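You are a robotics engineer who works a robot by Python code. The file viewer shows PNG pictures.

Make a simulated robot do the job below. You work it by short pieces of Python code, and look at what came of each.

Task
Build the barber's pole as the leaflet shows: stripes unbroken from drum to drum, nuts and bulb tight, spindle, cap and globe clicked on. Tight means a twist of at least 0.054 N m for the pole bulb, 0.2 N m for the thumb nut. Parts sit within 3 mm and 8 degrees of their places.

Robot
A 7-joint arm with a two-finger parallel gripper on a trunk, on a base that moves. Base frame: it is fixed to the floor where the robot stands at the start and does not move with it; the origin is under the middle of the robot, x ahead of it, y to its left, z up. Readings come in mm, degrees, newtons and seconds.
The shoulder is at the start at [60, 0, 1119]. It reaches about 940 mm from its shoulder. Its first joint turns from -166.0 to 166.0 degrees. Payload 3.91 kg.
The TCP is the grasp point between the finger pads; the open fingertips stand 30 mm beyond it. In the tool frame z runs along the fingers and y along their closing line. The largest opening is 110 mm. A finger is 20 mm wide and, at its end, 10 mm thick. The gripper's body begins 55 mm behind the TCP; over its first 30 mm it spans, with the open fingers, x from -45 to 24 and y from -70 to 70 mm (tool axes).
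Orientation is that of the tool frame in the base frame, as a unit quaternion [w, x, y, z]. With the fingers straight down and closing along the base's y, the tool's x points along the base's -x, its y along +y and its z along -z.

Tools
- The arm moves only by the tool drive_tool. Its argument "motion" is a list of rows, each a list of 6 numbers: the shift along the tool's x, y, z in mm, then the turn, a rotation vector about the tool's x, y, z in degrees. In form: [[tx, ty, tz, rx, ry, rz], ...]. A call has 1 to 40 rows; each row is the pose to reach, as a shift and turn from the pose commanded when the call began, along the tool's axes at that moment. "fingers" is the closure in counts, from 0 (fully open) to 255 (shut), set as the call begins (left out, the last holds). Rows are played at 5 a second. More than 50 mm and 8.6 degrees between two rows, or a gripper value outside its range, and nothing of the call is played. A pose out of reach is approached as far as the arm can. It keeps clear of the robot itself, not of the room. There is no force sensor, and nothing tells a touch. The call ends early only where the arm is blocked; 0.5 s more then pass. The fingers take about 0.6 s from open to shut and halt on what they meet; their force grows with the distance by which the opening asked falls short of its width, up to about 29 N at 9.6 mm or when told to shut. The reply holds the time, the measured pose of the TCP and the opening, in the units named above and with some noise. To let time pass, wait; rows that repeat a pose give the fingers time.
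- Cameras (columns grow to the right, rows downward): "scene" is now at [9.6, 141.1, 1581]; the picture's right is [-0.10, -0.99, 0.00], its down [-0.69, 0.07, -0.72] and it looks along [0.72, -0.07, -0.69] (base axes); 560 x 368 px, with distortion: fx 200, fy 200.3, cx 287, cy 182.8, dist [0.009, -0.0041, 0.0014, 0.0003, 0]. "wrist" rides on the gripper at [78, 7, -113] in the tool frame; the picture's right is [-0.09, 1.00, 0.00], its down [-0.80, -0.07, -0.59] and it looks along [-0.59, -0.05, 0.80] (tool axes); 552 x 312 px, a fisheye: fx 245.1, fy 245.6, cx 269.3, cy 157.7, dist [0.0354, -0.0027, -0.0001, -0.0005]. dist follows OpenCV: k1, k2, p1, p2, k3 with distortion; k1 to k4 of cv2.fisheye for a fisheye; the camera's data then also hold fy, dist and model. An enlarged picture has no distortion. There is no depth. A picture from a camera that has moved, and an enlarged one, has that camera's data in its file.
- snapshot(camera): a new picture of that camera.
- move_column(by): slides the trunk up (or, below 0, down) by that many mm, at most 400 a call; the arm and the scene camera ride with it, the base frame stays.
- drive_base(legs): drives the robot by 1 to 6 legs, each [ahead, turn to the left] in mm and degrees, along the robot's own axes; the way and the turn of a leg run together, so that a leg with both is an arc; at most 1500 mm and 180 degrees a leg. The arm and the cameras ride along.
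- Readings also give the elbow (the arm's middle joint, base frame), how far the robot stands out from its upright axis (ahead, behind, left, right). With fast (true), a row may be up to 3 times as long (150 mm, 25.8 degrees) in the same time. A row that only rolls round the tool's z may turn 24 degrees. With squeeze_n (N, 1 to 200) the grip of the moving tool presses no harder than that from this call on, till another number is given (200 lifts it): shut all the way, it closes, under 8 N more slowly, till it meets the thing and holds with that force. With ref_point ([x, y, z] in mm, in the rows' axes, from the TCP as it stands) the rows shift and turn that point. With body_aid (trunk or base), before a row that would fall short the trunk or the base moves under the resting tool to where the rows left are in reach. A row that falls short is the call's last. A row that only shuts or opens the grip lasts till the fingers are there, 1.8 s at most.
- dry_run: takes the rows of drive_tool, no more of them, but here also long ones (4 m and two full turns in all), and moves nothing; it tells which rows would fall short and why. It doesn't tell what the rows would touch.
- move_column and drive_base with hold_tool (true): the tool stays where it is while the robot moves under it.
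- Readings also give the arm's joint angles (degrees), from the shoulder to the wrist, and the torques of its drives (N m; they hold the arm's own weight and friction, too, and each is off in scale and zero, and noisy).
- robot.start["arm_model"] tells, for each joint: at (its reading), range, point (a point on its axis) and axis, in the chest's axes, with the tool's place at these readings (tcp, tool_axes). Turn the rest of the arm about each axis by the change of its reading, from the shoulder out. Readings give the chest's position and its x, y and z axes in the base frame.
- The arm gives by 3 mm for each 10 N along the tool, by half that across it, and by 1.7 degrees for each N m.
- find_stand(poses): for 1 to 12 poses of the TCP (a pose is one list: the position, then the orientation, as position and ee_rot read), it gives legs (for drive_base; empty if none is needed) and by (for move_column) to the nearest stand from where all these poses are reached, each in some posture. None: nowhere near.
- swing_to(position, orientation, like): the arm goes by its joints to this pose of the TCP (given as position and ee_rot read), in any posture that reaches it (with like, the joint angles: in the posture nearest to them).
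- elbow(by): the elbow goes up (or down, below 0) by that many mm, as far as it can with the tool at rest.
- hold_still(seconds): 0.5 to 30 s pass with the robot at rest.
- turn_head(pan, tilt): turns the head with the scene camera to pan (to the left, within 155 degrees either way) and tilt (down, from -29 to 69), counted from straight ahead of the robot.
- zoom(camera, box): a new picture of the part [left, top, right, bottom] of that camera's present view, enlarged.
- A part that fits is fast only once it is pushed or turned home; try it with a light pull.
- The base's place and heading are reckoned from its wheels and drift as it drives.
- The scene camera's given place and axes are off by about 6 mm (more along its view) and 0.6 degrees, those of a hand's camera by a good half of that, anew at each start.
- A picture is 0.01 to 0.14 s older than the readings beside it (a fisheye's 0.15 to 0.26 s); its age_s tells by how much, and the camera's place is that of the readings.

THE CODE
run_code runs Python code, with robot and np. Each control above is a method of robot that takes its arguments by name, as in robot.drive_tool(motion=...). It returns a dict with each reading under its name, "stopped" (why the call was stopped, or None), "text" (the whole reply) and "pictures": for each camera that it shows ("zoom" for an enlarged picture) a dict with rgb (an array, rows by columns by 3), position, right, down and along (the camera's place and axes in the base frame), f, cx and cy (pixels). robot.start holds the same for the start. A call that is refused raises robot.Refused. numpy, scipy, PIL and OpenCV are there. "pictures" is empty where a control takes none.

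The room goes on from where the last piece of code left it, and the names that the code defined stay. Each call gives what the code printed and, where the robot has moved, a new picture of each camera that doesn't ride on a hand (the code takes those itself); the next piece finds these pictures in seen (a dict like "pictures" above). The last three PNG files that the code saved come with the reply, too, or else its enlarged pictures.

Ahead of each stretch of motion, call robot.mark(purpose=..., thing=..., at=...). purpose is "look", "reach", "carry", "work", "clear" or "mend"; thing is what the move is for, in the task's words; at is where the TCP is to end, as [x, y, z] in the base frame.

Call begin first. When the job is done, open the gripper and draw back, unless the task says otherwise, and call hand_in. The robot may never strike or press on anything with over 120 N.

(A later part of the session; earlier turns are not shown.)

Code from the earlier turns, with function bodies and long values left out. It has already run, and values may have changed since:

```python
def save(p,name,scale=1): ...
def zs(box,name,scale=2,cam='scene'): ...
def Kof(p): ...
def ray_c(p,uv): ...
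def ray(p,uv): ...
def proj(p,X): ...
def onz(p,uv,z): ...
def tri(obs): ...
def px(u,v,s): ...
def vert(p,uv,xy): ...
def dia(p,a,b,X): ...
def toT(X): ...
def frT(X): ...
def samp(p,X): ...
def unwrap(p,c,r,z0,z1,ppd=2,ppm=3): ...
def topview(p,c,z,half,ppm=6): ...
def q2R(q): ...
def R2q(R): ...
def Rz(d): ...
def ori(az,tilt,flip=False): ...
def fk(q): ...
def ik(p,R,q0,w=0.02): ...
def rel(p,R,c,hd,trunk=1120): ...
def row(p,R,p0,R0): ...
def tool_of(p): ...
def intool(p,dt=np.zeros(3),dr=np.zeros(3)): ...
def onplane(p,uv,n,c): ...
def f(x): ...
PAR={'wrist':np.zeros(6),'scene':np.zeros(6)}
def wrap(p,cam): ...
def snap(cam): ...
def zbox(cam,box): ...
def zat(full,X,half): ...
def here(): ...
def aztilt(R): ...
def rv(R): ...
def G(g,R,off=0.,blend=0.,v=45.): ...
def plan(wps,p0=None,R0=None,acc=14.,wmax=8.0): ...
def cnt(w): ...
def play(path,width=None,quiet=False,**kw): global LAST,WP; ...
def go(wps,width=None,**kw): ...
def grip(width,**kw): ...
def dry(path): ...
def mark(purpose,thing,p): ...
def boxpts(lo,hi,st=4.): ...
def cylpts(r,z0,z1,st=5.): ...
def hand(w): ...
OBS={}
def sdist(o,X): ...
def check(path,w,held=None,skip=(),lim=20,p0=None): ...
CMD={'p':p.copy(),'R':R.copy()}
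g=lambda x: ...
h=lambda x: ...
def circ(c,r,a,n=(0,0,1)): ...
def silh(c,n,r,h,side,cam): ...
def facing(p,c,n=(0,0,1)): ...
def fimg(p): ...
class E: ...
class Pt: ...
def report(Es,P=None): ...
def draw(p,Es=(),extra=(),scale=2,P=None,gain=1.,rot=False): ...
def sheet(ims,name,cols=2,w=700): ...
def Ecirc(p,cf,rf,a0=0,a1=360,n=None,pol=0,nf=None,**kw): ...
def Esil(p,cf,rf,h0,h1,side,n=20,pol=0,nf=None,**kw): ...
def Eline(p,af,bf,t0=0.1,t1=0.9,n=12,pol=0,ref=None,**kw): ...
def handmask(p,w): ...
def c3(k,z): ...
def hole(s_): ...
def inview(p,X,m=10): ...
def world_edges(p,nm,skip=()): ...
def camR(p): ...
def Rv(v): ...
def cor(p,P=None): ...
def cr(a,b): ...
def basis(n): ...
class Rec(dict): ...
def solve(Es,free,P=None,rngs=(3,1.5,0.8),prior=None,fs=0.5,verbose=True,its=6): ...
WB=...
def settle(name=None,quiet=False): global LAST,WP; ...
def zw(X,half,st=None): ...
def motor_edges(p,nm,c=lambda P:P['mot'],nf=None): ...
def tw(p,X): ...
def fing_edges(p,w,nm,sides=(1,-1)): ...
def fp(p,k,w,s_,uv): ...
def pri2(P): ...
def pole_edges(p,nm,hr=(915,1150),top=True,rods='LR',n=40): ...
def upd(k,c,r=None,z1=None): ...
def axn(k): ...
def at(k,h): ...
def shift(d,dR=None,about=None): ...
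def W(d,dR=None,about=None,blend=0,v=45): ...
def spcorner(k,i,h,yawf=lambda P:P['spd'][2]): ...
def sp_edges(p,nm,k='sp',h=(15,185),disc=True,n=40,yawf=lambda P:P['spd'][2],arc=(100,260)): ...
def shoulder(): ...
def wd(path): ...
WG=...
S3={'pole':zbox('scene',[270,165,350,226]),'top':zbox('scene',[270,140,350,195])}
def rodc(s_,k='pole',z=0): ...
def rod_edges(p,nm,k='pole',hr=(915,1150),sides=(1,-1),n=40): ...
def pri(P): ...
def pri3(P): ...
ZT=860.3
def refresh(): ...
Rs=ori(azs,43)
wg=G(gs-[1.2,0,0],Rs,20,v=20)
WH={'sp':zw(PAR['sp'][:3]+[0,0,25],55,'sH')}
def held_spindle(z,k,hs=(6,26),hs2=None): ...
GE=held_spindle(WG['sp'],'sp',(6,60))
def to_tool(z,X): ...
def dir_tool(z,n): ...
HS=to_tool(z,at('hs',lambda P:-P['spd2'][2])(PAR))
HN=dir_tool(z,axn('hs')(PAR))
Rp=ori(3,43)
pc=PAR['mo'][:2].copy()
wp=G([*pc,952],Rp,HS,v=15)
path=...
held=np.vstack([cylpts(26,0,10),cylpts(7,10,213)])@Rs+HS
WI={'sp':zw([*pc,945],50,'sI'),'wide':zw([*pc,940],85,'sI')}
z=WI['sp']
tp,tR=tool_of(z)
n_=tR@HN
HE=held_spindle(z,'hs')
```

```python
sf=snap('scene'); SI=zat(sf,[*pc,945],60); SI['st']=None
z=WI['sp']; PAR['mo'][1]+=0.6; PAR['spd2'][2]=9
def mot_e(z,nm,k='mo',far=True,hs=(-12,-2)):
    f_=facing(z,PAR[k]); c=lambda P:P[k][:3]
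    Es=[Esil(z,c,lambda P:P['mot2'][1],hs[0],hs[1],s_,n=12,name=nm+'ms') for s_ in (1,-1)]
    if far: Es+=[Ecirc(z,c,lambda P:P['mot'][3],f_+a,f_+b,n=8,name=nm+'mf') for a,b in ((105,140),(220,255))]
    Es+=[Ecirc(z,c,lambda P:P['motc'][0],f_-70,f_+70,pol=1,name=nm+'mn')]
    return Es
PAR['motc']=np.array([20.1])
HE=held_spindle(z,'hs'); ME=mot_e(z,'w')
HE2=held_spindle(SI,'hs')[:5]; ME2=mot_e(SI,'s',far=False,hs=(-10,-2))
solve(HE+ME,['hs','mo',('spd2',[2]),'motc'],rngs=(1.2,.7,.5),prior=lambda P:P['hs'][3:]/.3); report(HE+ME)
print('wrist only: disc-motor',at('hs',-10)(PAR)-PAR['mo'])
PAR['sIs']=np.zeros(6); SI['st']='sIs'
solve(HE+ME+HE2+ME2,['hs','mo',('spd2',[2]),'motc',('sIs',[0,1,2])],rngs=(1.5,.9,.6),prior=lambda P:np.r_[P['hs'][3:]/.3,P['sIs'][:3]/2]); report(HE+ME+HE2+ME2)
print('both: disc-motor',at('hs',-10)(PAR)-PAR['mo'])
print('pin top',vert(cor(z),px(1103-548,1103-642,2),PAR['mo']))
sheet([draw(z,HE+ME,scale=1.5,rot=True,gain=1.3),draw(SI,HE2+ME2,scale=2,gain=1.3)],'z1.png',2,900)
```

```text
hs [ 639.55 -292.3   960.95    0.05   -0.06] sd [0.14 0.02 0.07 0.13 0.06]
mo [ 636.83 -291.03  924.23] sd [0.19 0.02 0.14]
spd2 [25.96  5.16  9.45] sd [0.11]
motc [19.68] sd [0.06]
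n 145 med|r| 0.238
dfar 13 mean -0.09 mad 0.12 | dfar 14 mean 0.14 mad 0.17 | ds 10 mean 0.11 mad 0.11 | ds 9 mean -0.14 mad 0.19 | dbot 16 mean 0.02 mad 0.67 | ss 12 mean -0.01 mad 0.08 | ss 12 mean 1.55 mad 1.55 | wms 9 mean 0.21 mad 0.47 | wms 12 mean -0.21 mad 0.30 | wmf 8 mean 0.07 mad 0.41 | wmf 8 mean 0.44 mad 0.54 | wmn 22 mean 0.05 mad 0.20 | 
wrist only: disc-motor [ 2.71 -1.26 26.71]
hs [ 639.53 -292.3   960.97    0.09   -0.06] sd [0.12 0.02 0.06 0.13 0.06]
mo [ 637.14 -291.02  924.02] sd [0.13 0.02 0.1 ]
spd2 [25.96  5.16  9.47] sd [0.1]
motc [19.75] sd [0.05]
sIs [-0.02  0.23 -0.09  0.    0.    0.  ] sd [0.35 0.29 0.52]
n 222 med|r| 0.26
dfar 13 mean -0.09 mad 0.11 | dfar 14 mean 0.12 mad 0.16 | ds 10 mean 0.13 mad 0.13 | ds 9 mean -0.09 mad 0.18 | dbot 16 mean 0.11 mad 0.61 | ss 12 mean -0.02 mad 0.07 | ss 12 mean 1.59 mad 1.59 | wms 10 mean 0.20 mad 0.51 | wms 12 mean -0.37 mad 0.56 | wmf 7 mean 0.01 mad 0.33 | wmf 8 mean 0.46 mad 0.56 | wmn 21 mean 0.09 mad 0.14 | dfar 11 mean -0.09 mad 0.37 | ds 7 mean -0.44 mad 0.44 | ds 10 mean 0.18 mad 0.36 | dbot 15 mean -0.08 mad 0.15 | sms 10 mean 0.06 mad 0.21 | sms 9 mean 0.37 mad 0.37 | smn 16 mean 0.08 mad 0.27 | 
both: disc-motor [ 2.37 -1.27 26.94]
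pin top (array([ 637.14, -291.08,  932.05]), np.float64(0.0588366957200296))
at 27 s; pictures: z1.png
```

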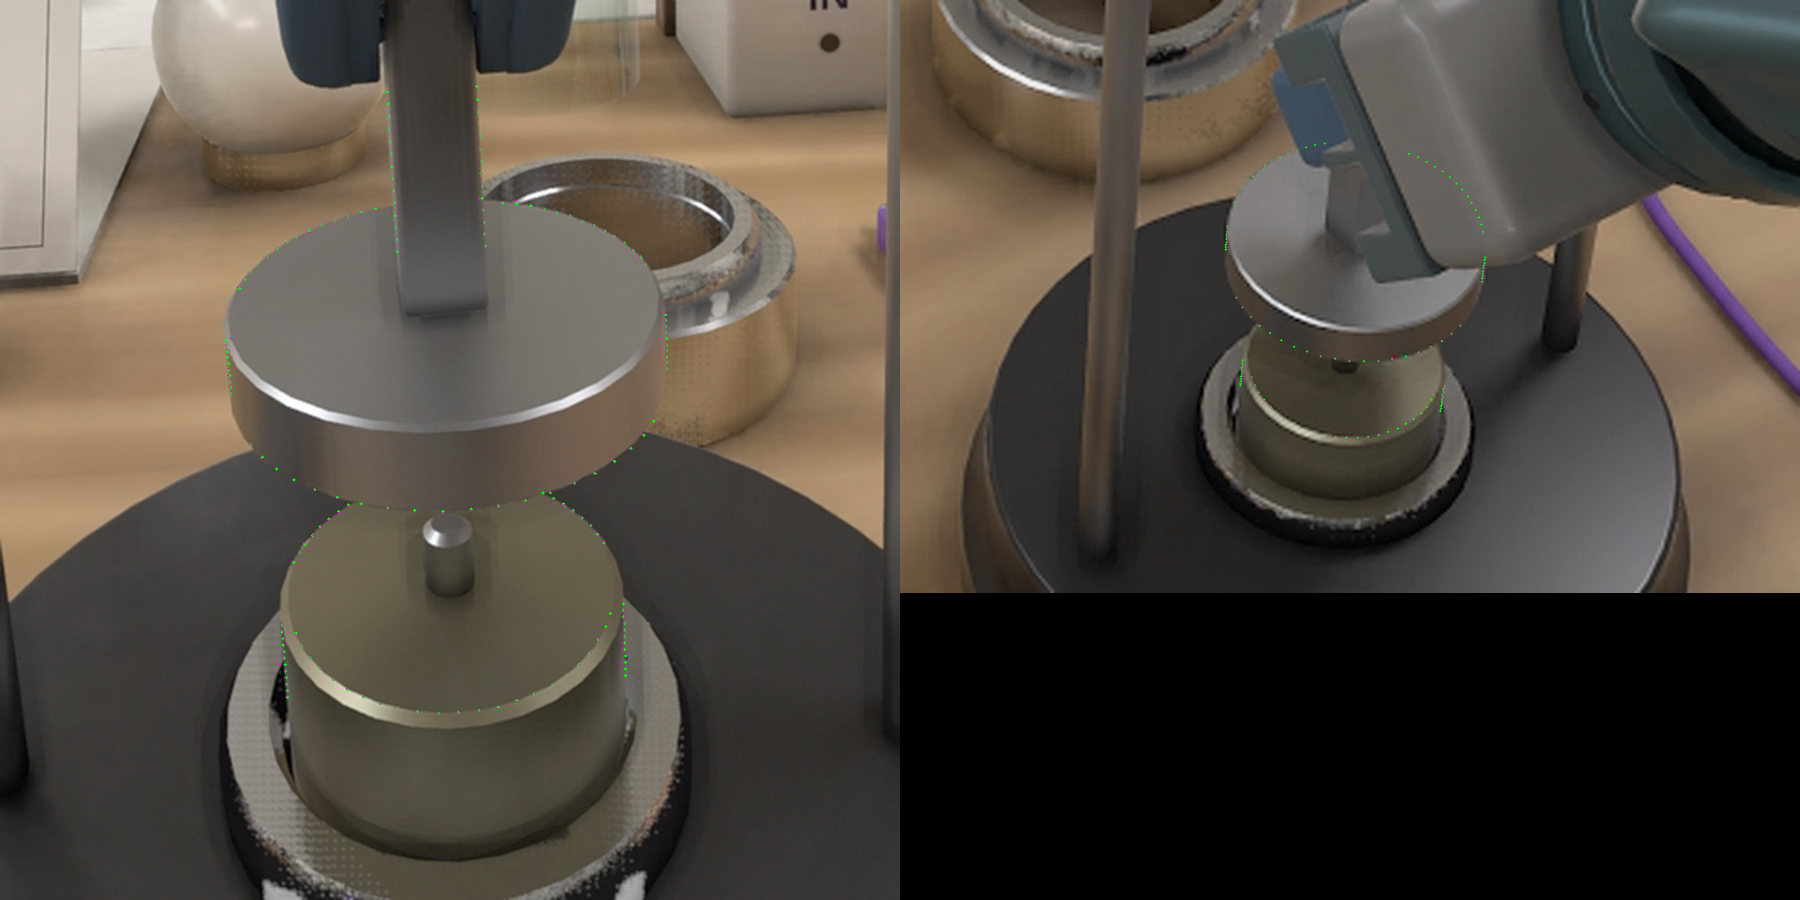

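```python
def sp_measure(st,gap):
    z=zw([*PAR['mo'][:2],930],45,st); sf=snap('scene'); s_=zat(sf,[*PAR['mo'][:2],930],55); s_['st']=st+'s'; PAR[st+'s']=np.zeros(6); handmask(s_,10)
    tp,tR=tool_of(z); n_=tR@HN; PAR['hs']=np.r_[tp+tR@(HS+HN*10.13),np.degrees(n_[:2]/n_[2])]; t0=PAR['hs'][3:].copy()
    HE=held_spindle(z,'hs')[:6]; ME=mot_e(z,'w',far=False,hs=(-13,-5))
    f_=facing(z,PAR['mo']); 
    if gap<12: ME=ME[:2]
    HE2=held_spindle(s_,'hs')[:5]; ME2=mot_e(s_,'s',far=False,hs=(-12,-7))[:2]
    RE=rod_edges(s_,'s',hr=(905,960),n=20)
    return z,s_,HE,ME,HE2,ME2,t0
w_=W([-2.2,1.27,-16.3],v=8); mark('carry','spindle',w_)
go([w_]); settle('sJ')
z,s_,HE,ME,HE2,ME2,t0=sp_measure('sJ',10)
print('predicted hs',PAR['hs'])
solve(HE+ME+HE2+ME2,['hs',('mo',[0,1]),('sJs',[0,1,2])],rngs=(1.5,.9,.6),prior=lambda P:np.r_[(P['hs'][3:]-t0)/.2,P['sJs'][:3]/2]); report(HE+ME+HE2+ME2)
print('disc-motor',at('hs',-10)(PAR)-PAR['mo'])
sheet([draw(z,HE+ME,scale=1.5,rot=True,gain=1.3),draw(s_,HE2+ME2,scale=2,gain=1.3)],'z1.png',2,900)
```

```text
t 28.3 rows 3 tcp [ 623.64 -291.72  999.75] azt [ 2.83 42.74 -0.03] err [ 0.18 -0.7  -1.49] [-0.04  0.26 -0.17] grip 9.5 
   q [20.6, 24.8, 11.2, 130.1, -66.0, -22.7, 31.8] tau [-0.82, -15.72, 1.61, -6.8, 0.4, -0.96, 0.01] trunk 46.0
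settled tcp [ 623.74 -291.74  999.99] azt [ 2.84 42.76 -0.03] err [ 0.28 -0.72 -1.25] [-0.05  0.24 -0.16] read-cam [-0.07  1.14  0.91] grip 9.5
predicted hs [ 635.91 -291.26  944.53    0.05   -0.01]
hs [ 636.29 -291.32  944.66    0.04   -0.03] sd [0.1  0.02 0.06 0.06 0.06]
mo [ 636.14 -290.94  924.02] sd [0.12 0.02]
sJs [0.59 0.43 0.11 0.   0.   0.  ] sd [0.46 0.37 0.7 ]
n 127 med|r| 0.351
dfar 13 mean -0.22 mad 0.24 | dfar 14 mean 0.11 mad 0.16 | ds 10 mean 0.18 mad 0.18 | ds 9 mean -0.26 mad 0.31 | dbot 15 mean 0.06 mad 0.56 | ss 12 mean -0.45 mad 0.53 | wms 11 mean 0.03 mad 0.51 | wms 12 mean 0.04 mad 0.12 | ds 7 mean -0.44 mad 0.74 | dbot 8 mean -0.07 mad 0.71 | sms 12 mean -0.04 mad 0.67 | sms 4 mean 0.58 mad 0.58 | 
disc-motor [ 0.14 -0.37 10.64]
at 29 s; pictures: scene, z1.png
```

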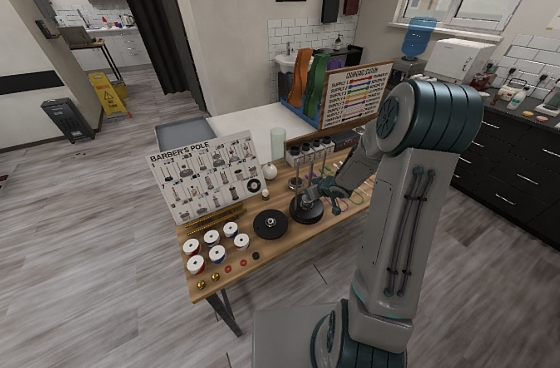

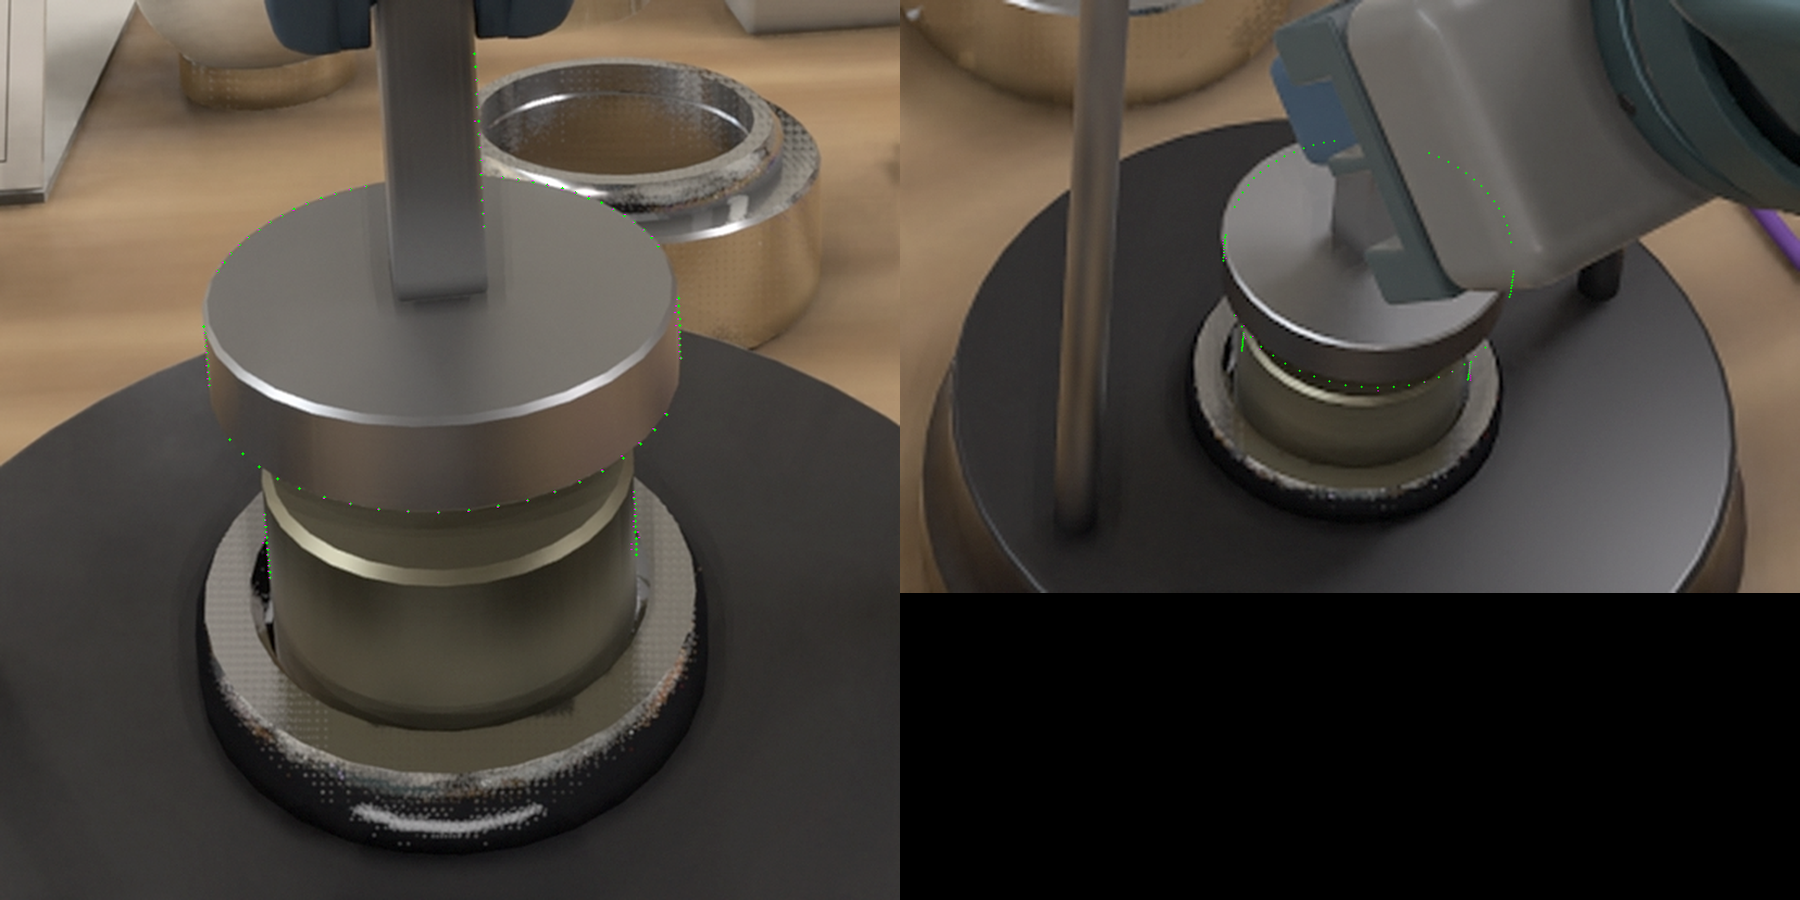

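```python
zI=WI['sp']; zJ=z; zJw=zw([*pc,930],85,'sJ')
PAR['mo'][:]=[637.14,-291.02,924.02]
def static_e(z,nm,k='pole'):
    Es=rod_edges(z,nm,k,hr=(906,990),n=25)
    cf=lambda P:[P[k][0],P[k][1],P['btop'][0]]; f_=facing(z,cf(PAR))
    Es+=[Ecirc(z,cf,lambda P:P['btop'][1],f_+a,f_+b,n=14,pol=1,thr=10,name=nm+'bt') for a,b in ((105,150),(210,255))]
    return Es
A_=mot_e(zI,'I')+mot_e(zJ,'J',far=False,hs=(-13,-5))+static_e(WI['wide'],'Iw')+static_e(zJw,'Jw')+static_e(zI,'I')[4:]+static_e(zJ,'J')[4:]
PAR['btop'][0]=900.3
solve(A_,['pole',('btop',[0]),'mo','motc','sJ'],rngs=(1.5,.9,.6),prior=lambda P:np.r_[P['sJ'][:3]/2,P['sJ'][3:]/.05*.5]); report(A_)
solve(HE,['hs'],rngs=(1,.6),prior=lambda P:(P['hs'][3:]-t0)/.2)
print('disc-motor',at('hs',-10)(PAR)-PAR['mo'])
```

```text
pole [ 638.33 -290.44   -1.22] sd [0.05 0.05 0.12]
btop [898.13  72.88] sd [0.04]
mo [ 636.96 -291.    924.15] sd [0.13 0.02 0.1 ]
motc [19.73] sd [0.05]
sJ [ 0.73  0.06  0.2  -0.07  0.04  0.01] sd [0.07 0.04 0.07 0.02 0.03 0.05]
n 371 med|r| 0.213
Ims 10 mean 0.25 mad 0.52 | Ims 11 mean -0.15 mad 0.24 | Imf 7 mean -0.02 mad 0.31 | Imf 8 mean 0.53 mad 0.53 | Imn 21 mean 0.21 mad 0.27 | Jms 11 mean 0.05 mad 0.54 | Jms 12 mean -0.20 mad 0.20 | Jmn 23 mean -0.07 mad 0.21 | Iwrod1 24 mean 0.06 mad 0.12 | Iwrod1 23 mean -0.08 mad 0.10 | Iwrod-1 25 mean 0.13 mad 0.26 | Iwrod-1 23 mean 0.15 mad 0.21 | Iwbt 12 mean 0.19 mad 0.22 | Iwbt 11 mean 0.15 mad 0.15 | Jwrod1 23 mean -0.02 mad 0.07 | Jwrod1 23 mean -0.01 mad 0.08 | Jwrod-1 24 mean 0.26 mad 0.33 | Jwrod-1 22 mean 0.12 mad 0.17 | Jwbt 10 mean 0.13 mad 0.17 | Jwbt 11 mean 0.39 mad 0.39 | Ibt 10 mean 0.07 mad 0.09 | Ibt 10 mean -0.12 mad 0.12 | Jbt 8 mean -0.23 mad 0.24 | Jbt 9 mean -0.32 mad 0.32 | 
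hs [ 636.92 -291.33  944.88    0.07    0.01] sd [0.11 0.02 0.07 0.07 0.06]
n 74 med|r| 0.297
disc-motor [-0.05 -0.33 10.72]
at 29 s; pictures: 210_zoom.png
```

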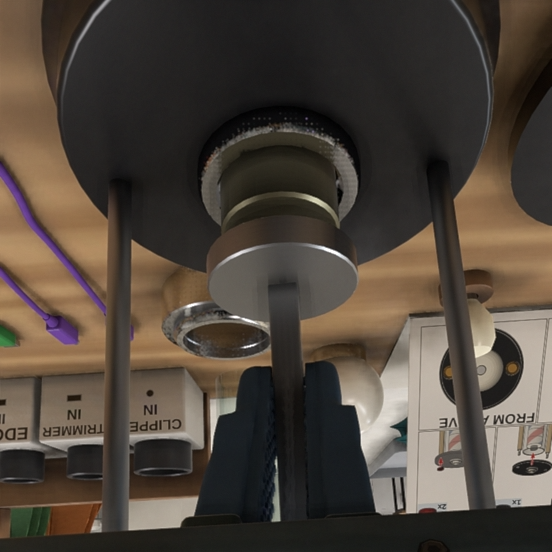

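```python
def wrench(t0,r=None):
    r=LAST if r is None else r
    P_,R_,pts,axs=fk(r['joint angles']); J=np.vstack([np.cross(axs,(P_-pts)/1000).T,axs.T])
    dt=np.array(r['joint torques'])-np.array(t0); sg=np.array([.4,.6,.4,.4,.12,.12,.06])
    A=np.vstack([J.T/sg[:,None],np.diag([0,0,0,2,2,2])[3:]]); w=np.linalg.lstsq(A,np.r_[-dt/sg,0,0,0],rcond=None)[0]
    return toT(w[:3]),toT(w[3:])
tau0=LAST['joint torques']
w_=W([0,0.35,-10.7],v=3); mark('work','spindle',W([0,0.35,-15]))
go([w_]); settle('sK'); print('force on hand',wrench(tau0))
def spK(st):
    z=zw([*PAR['mo'][:2],925],45,st); zw_=zw([*pc,930],85,st)
    A_=mot_e(z,'J',far=False,hs=(-13,-8))[:2]+static_e(zw_,'Jw')+static_e(z,'J')[4:]
    solve(A_,[st],rngs=(1.5,.9,.6),prior=lambda P:np.r_[P[st][:3]/1,P[st][3:]/.05*.5],verbose=False)
    tp,tR=tool_of(z); n_=tR@HN; PAR['hs']=np.r_[tp+PAR[st][:3]+tR@(HS+HN*10.13),np.degrees(n_[:2]/n_[2])]; t0=PAR['hs'][3:].copy(); print('expected',PAR['hs'],'st',PAR[st])
    HE=held_spindle(z,'hs')[:6]; solve(HE,['hs'],rngs=(2,1,.6),prior=lambda P:(P['hs'][3:]-t0)/.5)
    print('disc-motor',at('hs',-10)(PAR)-PAR['mo'])
    sheet([draw(z,HE+A_,scale=1.5,rot=True,gain=1.3)],'z1.png',1,828); return z
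zK=spK('sK')
```

```text
t 29.9 rows 4 tcp [ 624.03 -290.72  990.3 ] azt [ 2.87 42.88 -0.1 ] err [ 0.58 -0.05 -0.25] [-0.11  0.11 -0.13] grip 9.5 
   q [19.5, 26.1, 10.1, 130.3, -62.8, -23.7, 28.3] tau [-0.13, -14.98, 1.07, -5.57, 0.22, -0.71, -0.04] trunk 46.0
settled tcp [ 623.58 -291.15  990.23] azt [ 2.82 42.94 -0.06] err [ 0.13 -0.48 -0.31] [-0.07  0.05 -0.18] read-cam [ 0.88  0.86 -0.43] grip 9.5
force on hand (array([ 1.72, -0.01,  1.77]), array([0.15, 0.09, 0.11]))
expected [ 636.53 -290.54  935.19   -0.14    0.01] st [ 0.6   0.15  0.38  0.01 -0.01 -0.  ]
hs [ 637.1  -290.67  935.11   -0.28    0.03] sd [0.11 0.02 0.07 0.08 0.06]
n 79 med|r| 0.272
disc-motor [0.2  0.33 0.96]
at 30 s; pictures: scene, z1.png
```

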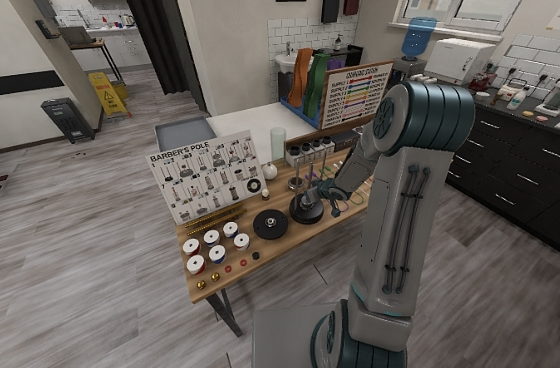

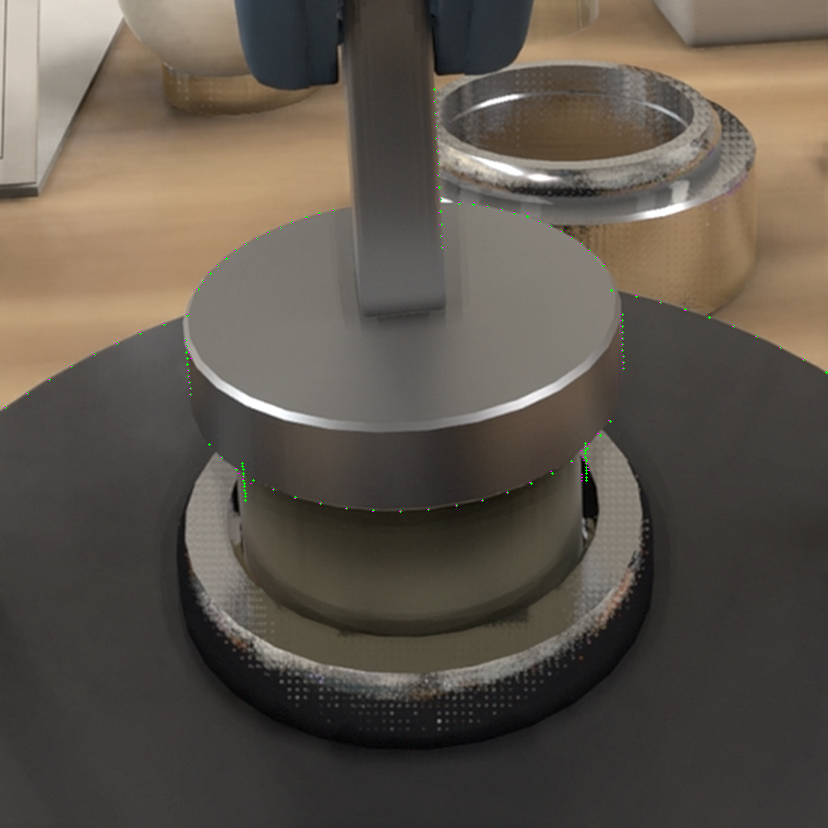

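```python
P_press0=CMD['p'].copy()
w_=W([1.3,0,-5.0],v=3)
go([w_]); print('force on hand',wrench(tau0)); settle('sL'); print('force on hand',wrench(tau0))
zL=spK('sL')
```

```text
t 31.0 rows 2 tcp [ 624.74 -289.78  989.88] azt [ 2.72 42.97 -0.01] err [-0.01  0.89  4.34] [-0.01  0.03 -0.28] grip 9.5 
   q [19.3, 26.4, 9.9, 130.2, -62.2, -23.9, 27.8] tau [-1.36, -10.42, 1.43, -3.16, 0.03, 0.17, -0.05] trunk 46.0
force on hand (array([-1.51, -0.56, 12.98]), array([0.17, 0.4 , 0.11]))
settled tcp [ 624.7  -289.68  989.85] azt [ 2.71 43.   -0.01] err [-0.05  0.99  4.31] [-0.01  0.   -0.29] read-cam [-0.05 -0.92  0.35] grip 9.5
force on hand (array([-0.8 , -0.71, 12.06]), array([0.15, 0.14, 0.16]))
expected [ 636.6  -290.36  934.06   -0.19   -0.04] st [-0.5  -1.16 -0.37 -0.06  0.01 -0.01]
hs [ 637.05 -290.49  934.07   -0.33   -0.03] sd [0.11 0.02 0.07 0.08 0.06]
n 77 med|r| 0.275
disc-motor [ 0.15  0.52 -0.08]
at 32 s; pictures: scene, z1.png
```

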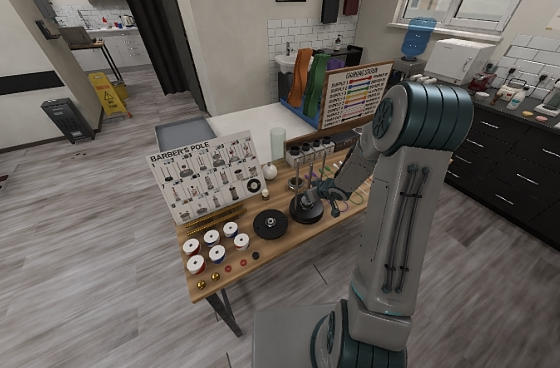

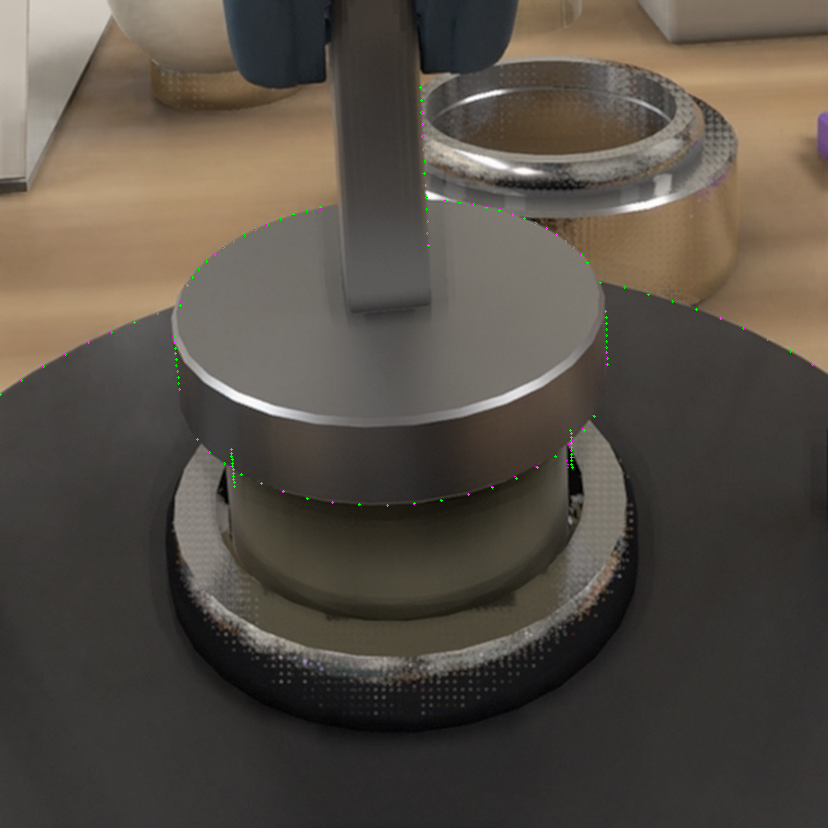

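```python
mark('work','spindle',W([-1.3,0,6]))
go([W([-1.3,0,6.2],v=3)]); settle('sM'); print('force on hand',wrench(tau0))
zM=spK('sM')
```

```text
t 32.5 rows 3 tcp [ 624.31 -290.42  991.5 ] azt [ 2.77 42.76 -0.04] err [ 0.85  0.26 -0.24] [-0.06  0.24 -0.23] grip 9.5 
   q [19.6, 26.0, 10.3, 130.3, -63.1, -23.4, 28.7] tau [-0.6, -16.71, 1.37, -6.43, 0.36, -1.19, -0.03] trunk 46.0
settled tcp [ 624.33 -290.66  991.77] azt [ 2.76 42.79 -0.04] err [0.87 0.02 0.03] [-0.05  0.21 -0.24] read-cam [ 1.35  1.35 -0.77] grip 9.5
force on hand (array([-0.74,  0.32, -0.25]), array([0.11, 0.2 , 0.1 ]))
expected [ 636.74 -290.49  935.34    0.02   -0.  ] st [ 0.21 -0.29 -0.97 -0.05  0.01  0.01]
hs [ 637.14 -290.6   935.37   -0.03   -0.03] sd [0.13 0.02 0.08 0.09 0.06]
n 75 med|r| 0.251
disc-motor [0.19 0.41 1.22]
at 33 s; pictures: scene, z1.png
```

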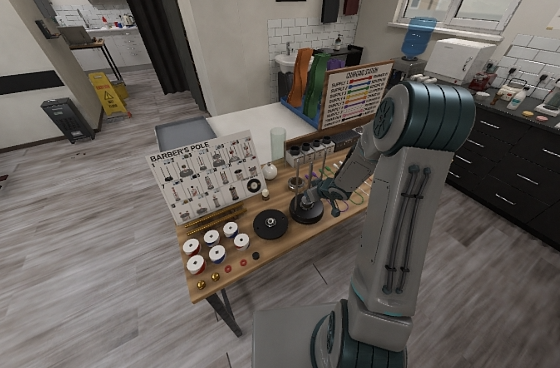

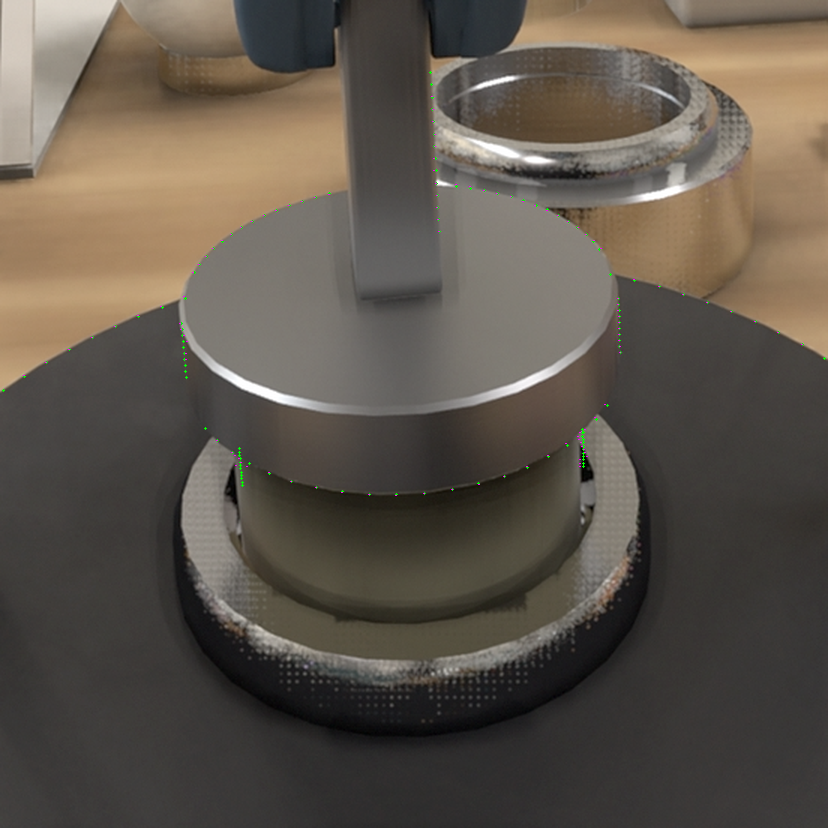

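```python
go([W([0,0,4.2],v=3)]); settle('sN'); print('force on hand',wrench(tau0))
zN=spK('sN')
```

```text
t 33.7 rows 2 tcp [ 625.05 -290.64  995.49] azt [ 2.77 42.72  0.  ] err [ 1.6   0.03 -0.45] [-0.01  0.28 -0.23] grip 9.5 
   q [20.0, 25.4, 10.7, 130.3, -64.0, -23.1, 29.8] tau [-0.73, -16.35, 1.51, -6.22, 0.36, -1.19, -0.03] trunk 46.0
settled tcp [ 625.18 -290.54  995.37] azt [ 2.78 42.71  0.03] err [ 1.72  0.13 -0.58] [ 0.01  0.29 -0.22] read-cam [-0.25  2.01 -0.37] grip 9.5
force on hand (array([ 0.03,  0.41, -1.33]), array([-0.07, -0.  , -0.02]))
expected [ 636.54 -290.22  939.43    0.1    -0.07] st [-0.75 -0.2  -0.46 -0.1  -0.01  0.03]
hs [ 637.02 -290.38  939.44    0.05   -0.02] sd [0.11 0.02 0.07 0.09 0.06]
n 76 med|r| 0.228
disc-motor [0.06 0.63 5.29]
at 34 s; pictures: scene, z1.png
```

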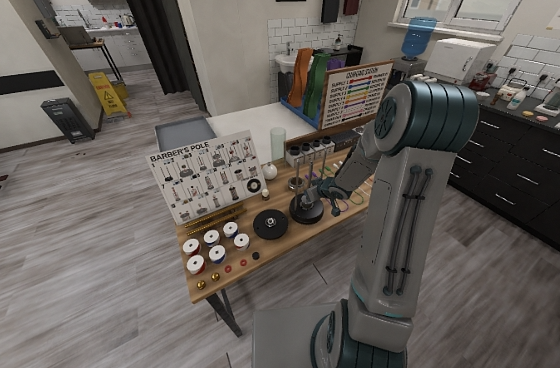

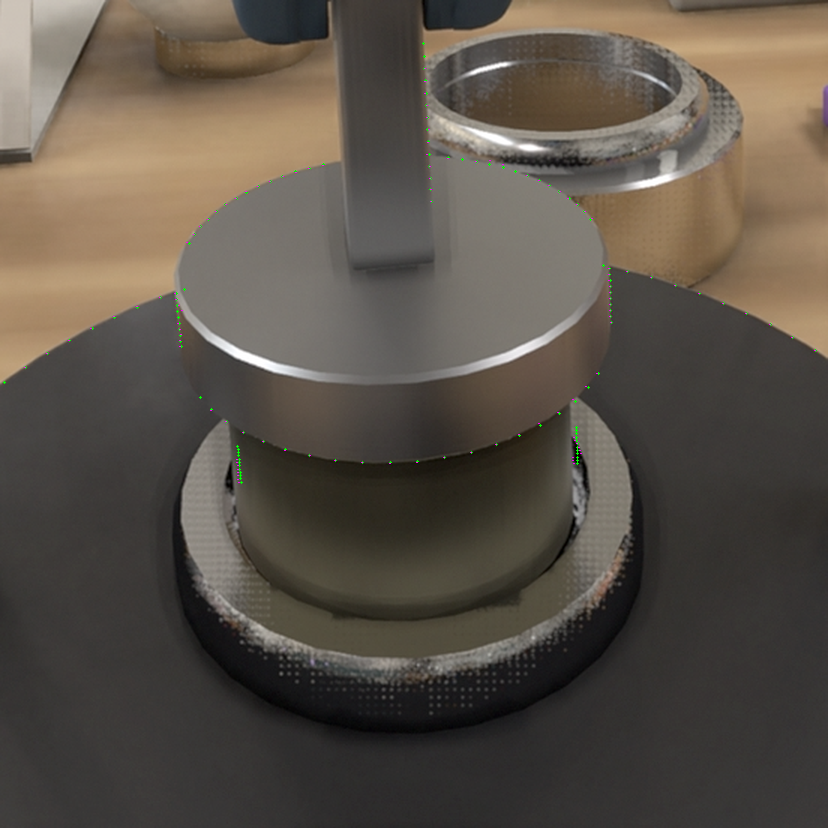

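```python
f_=facing(zN,PAR['mo'])
sheet([draw(zN,extra=[circ(PAR['mo'],19.73,np.arange(f_-80,f_+80,5)),circ(PAR['mo']-[0,0,1.2],20.87,np.arange(f_-80,f_+80,5))],scale=1.5,rot=True,gain=1.5),draw(zJ,extra=[circ(PAR['mo'],19.73,np.arange(f_-80,f_+80,5))],scale=1.5,rot=True,gain=1.5)],'z1.png',2,828)
```

```text
at 34 s; pictures: z1.png
```

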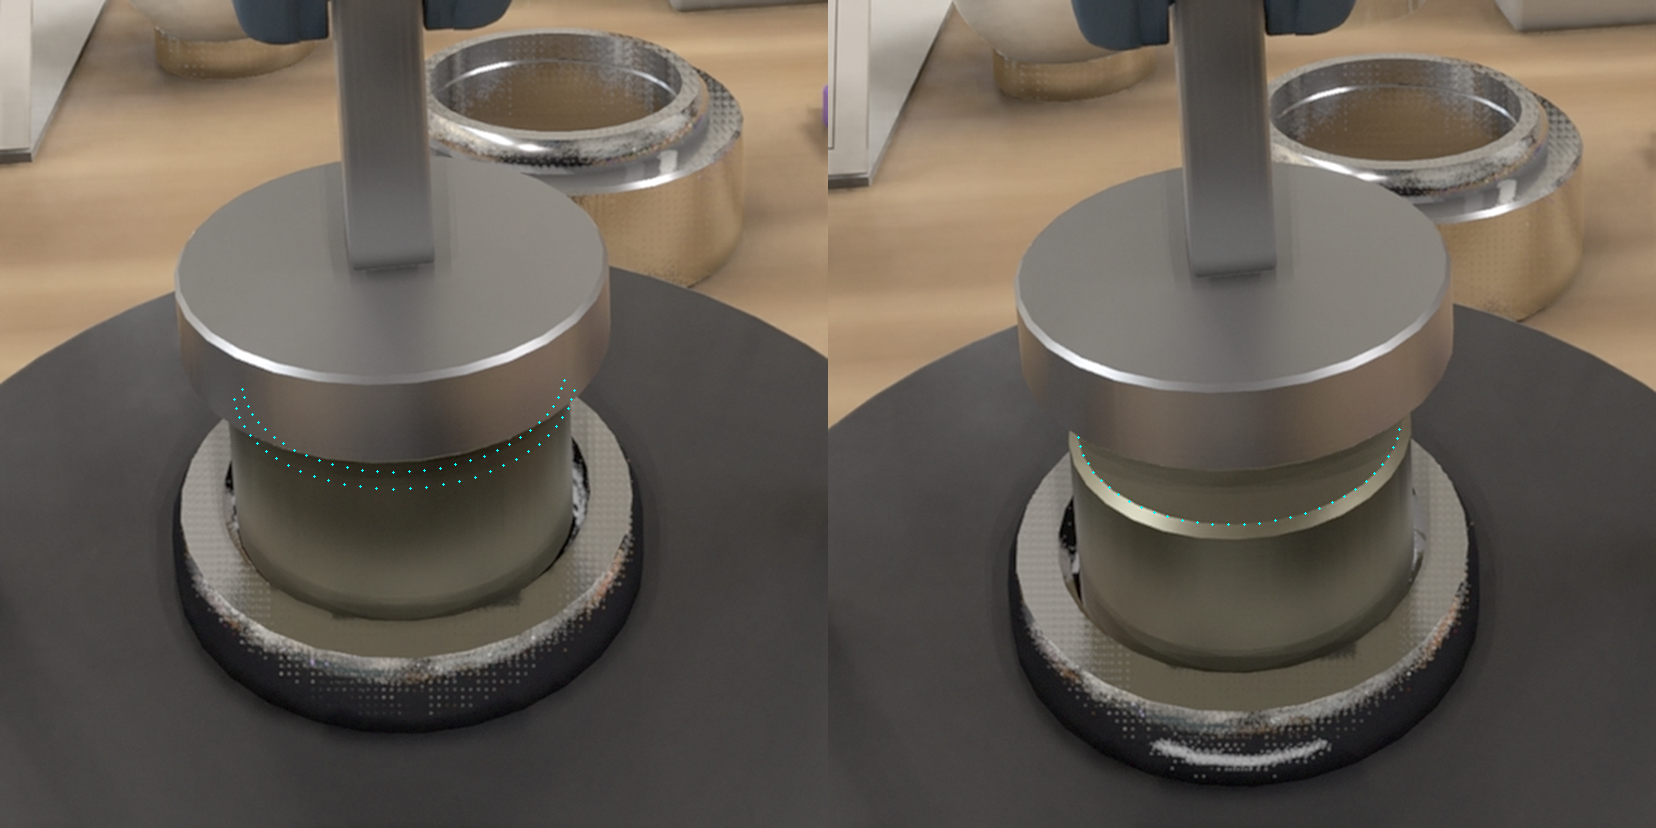

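```python
mark('carry','spindle',W([0.5,0,-5.8]))
go([W([0.5,0,-5.8],v=3)]); print('force on hand',wrench(tau0))
mark('clear','spindle',CMD['p']); grip(30)
PAR['col']=np.array([791.,-333.,ZT+30,0,0]); PAR['cold']=np.array([44.,8.,30.,36.])  # outer r, step h, inner r, step r
WI['col']=WI['wide']
def col_e(z,nm,k='col',far=True,bot=True):
    f_=facing(z,PAR[k]); n=axn(k)
    Es=[Esil(z,at(k,0),lambda P:P['cold'][0],-22,-3,s_,n=14,nf=n,name=nm+'s') for s_ in (1,-1)]
    Es+=[Ecirc(z,at(k,0),lambda P:P['cold'][0],f_-70,f_+70,nf=n,name=nm+'sh')]
    Es+=[Ecirc(z,at(k,lambda P:P['cold'][1]),lambda P:P['cold'][2],f_-70,f_+70,nf=n,name=nm+'in')]
    return Es
cps=[S3['pole'],WG['collar'],WB['fing'],WG['sp']]
CE=sum([col_e(p,str(i)) for i,p in enumerate(cps)],[])
sheet([draw(p,CE,scale=1.5,gain=1.2) for p in cps],'z1.png',2,828)
```

```text
t 34.8 rows 2 tcp [ 625.75 -289.62  990.  ] azt [ 2.79 42.76 -0.08] err [ 1.8   1.06 -0.14] [-0.09  0.24 -0.21] grip 9.5 
   q [19.4, 26.3, 10.1, 130.2, -62.6, -23.6, 28.2] tau [-0.48, -16.25, 1.81, -6.36, 0.31, -0.98, -0.04] trunk 46.0
force on hand (array([0.18, 0.26, 0.04]), array([0.14, 0.23, 0.08]))
t 35.4 rows 1 tcp [ 626.07 -289.63  990.04] azt [ 2.8  42.78 -0.08] err [ 2.12  1.04 -0.1 ] [-0.09  0.22 -0.2 ] grip 30.6 
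   q [19.4, 26.3, 10.2, 130.2, -62.6, -23.6, 28.2] tau [-0.84, -15.64, 1.6, -5.45, 0.3, -0.78, -0.03] trunk 46.0
at 35 s; pictures: scene, z1.png
```

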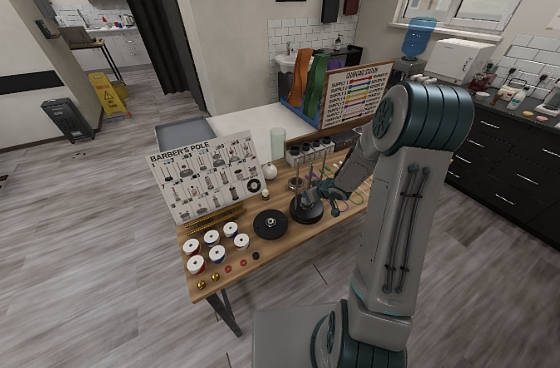

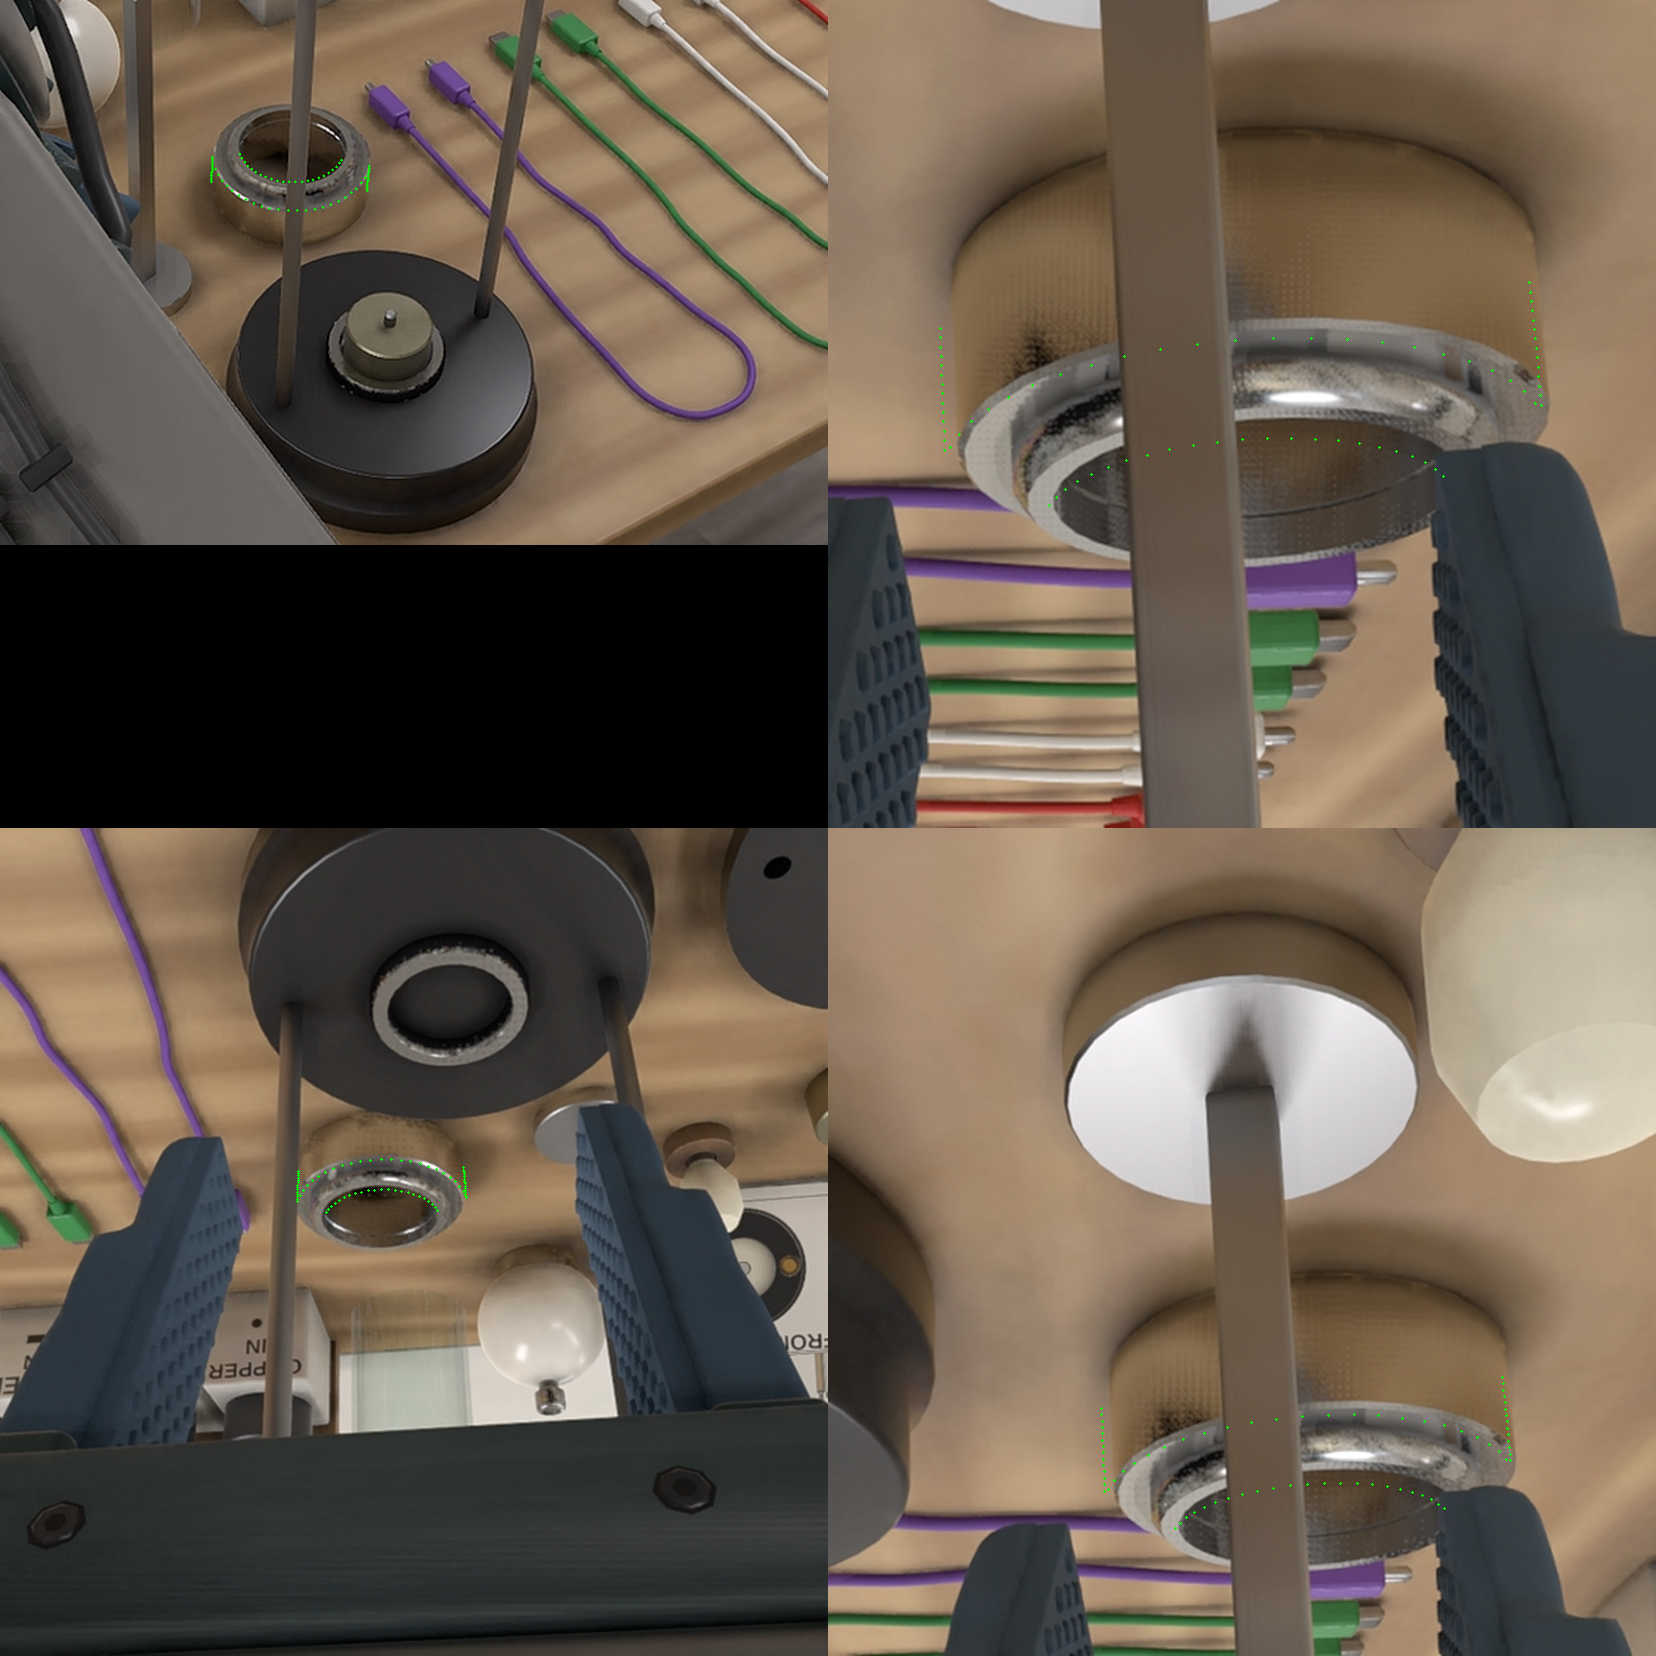

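```python
PAR['col'][:3]=[792.5,-333,887.5]
for p in cps: p.pop('fl',None)
CE=sum([col_e(p,str(i)) for i,p in enumerate(cps)],[])+col_e(WI['wide'],'I')[1:2]
solve(CE,[('col',[0,1,2]),('cold',[0,1,2])],rngs=(2,1.5,1,.6)); report(CE)
sheet([draw(p,CE,scale=1.5,gain=1.2) for p in cps[:2]],'z1.png',2,828)
OBS.pop('spdisc'); OBS['spindle']=('cyl',637.5,-290.5,7,ZT,1138); OBS['disc']=('cyl',637.5,-290.5,26,ZT,934.2)
upd('collar',PAR['col'],44,897); OBS['cables']=('box',(560,-900,ZT),(870,-385,ZT+10))
q=cor(S3['pole']); print(onz(q,px(385,105,1.48),865),onz(q,px(450,83,1.48),865),onz(q,px(700,415,1.48),862))
Rc=ori(72,63,True); gc=np.array([*PAR['col'][:2],ZT+18])
wpre=G(gc+[0,0,22],Rc,24+45)
def rolled(az,tilt,roll): return ori(az,tilt)@Rz(roll)
for sg in (1,-1):
    path=plan([W([-55,0,25],blend=30,v=30),G([590,-400,1040],rolled(30,50,sg*55),0,blend=100),G([700,-470,990],rolled(55,58,sg*125),0,blend=100),wpre])
    check(path,100); print(sg,wd(path),dry(path))
```

```text
col [ 792.73 -334.74  886.57    0.      0.  ] sd [0.02 0.07 0.04]
cold [43.82  8.06 30.1  36.  ] sd [0.02 0.07 0.1 ]
n 253 med|r| 0.267
0s 11 mean -0.04 mad 0.20 | 0s 12 mean 0.65 mad 0.65 | 0sh 21 mean -0.03 mad 0.18 | 0in 20 mean 0.23 mad 0.23 | 1s 14 mean 0.01 mad 0.11 | 1s 14 mean -0.41 mad 0.51 | 1sh 20 mean 0.11 mad 0.27 | 1in 12 mean 0.16 mad 0.18 | 2s 14 mean 0.99 mad 0.99 | 2s 7 mean 0.71 mad 0.71 | 2sh 22 mean -0.23 mad 0.39 | 2in 23 mean -0.36 mad 0.36 | 3s 14 mean 0.11 mad 0.22 | 3s 14 mean 0.15 mad 0.22 | 3sh 20 mean -0.11 mad 0.19 | 3in 12 mean -0.05 mad 0.08 | Is 3 mean 1.00 mad 1.00 | 
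[ 821.96 -419.57  865.  ] [ 818.97 -464.98  865.  ] [ 551.59 -428.1   862.  ]
rows 23 clear: fing-rodR -3.7@8, fing-rodL -3.0@0, fing-spindle 17.9@5
1 [368. 351. 350. 378. 406. 435. 464. 491. 519. 545. 571. 596. 622. 645. 664. 679. 690. 699. 708. 717. 725. 729. 731.] every row is in reach
rows 33 clear: fing-rodR -3.5@0, fing-rodL -3.1@0
-1 [368. 351. 340. 351. 364. 378. 393. 410. 427. 445. 463. 480. 497. 513. 529. 546. 563. 581. 600. 618. 637. 654. 667. 678. 686. 693. 699. 706. 713. 720. 726.
 730. 731.] would fall short: row 26, 27, 28, 29, 30, 31, 32, 33 (row 26: joint 7 at its end (1 is at the shoulder); short by 4.0 mm and 97.0 degrees; another posture of the arm reaches the last pose; with body_aid the robot looks for a place from which the rows are in reach)
at 35 s; pictures: scene, z1.png
```

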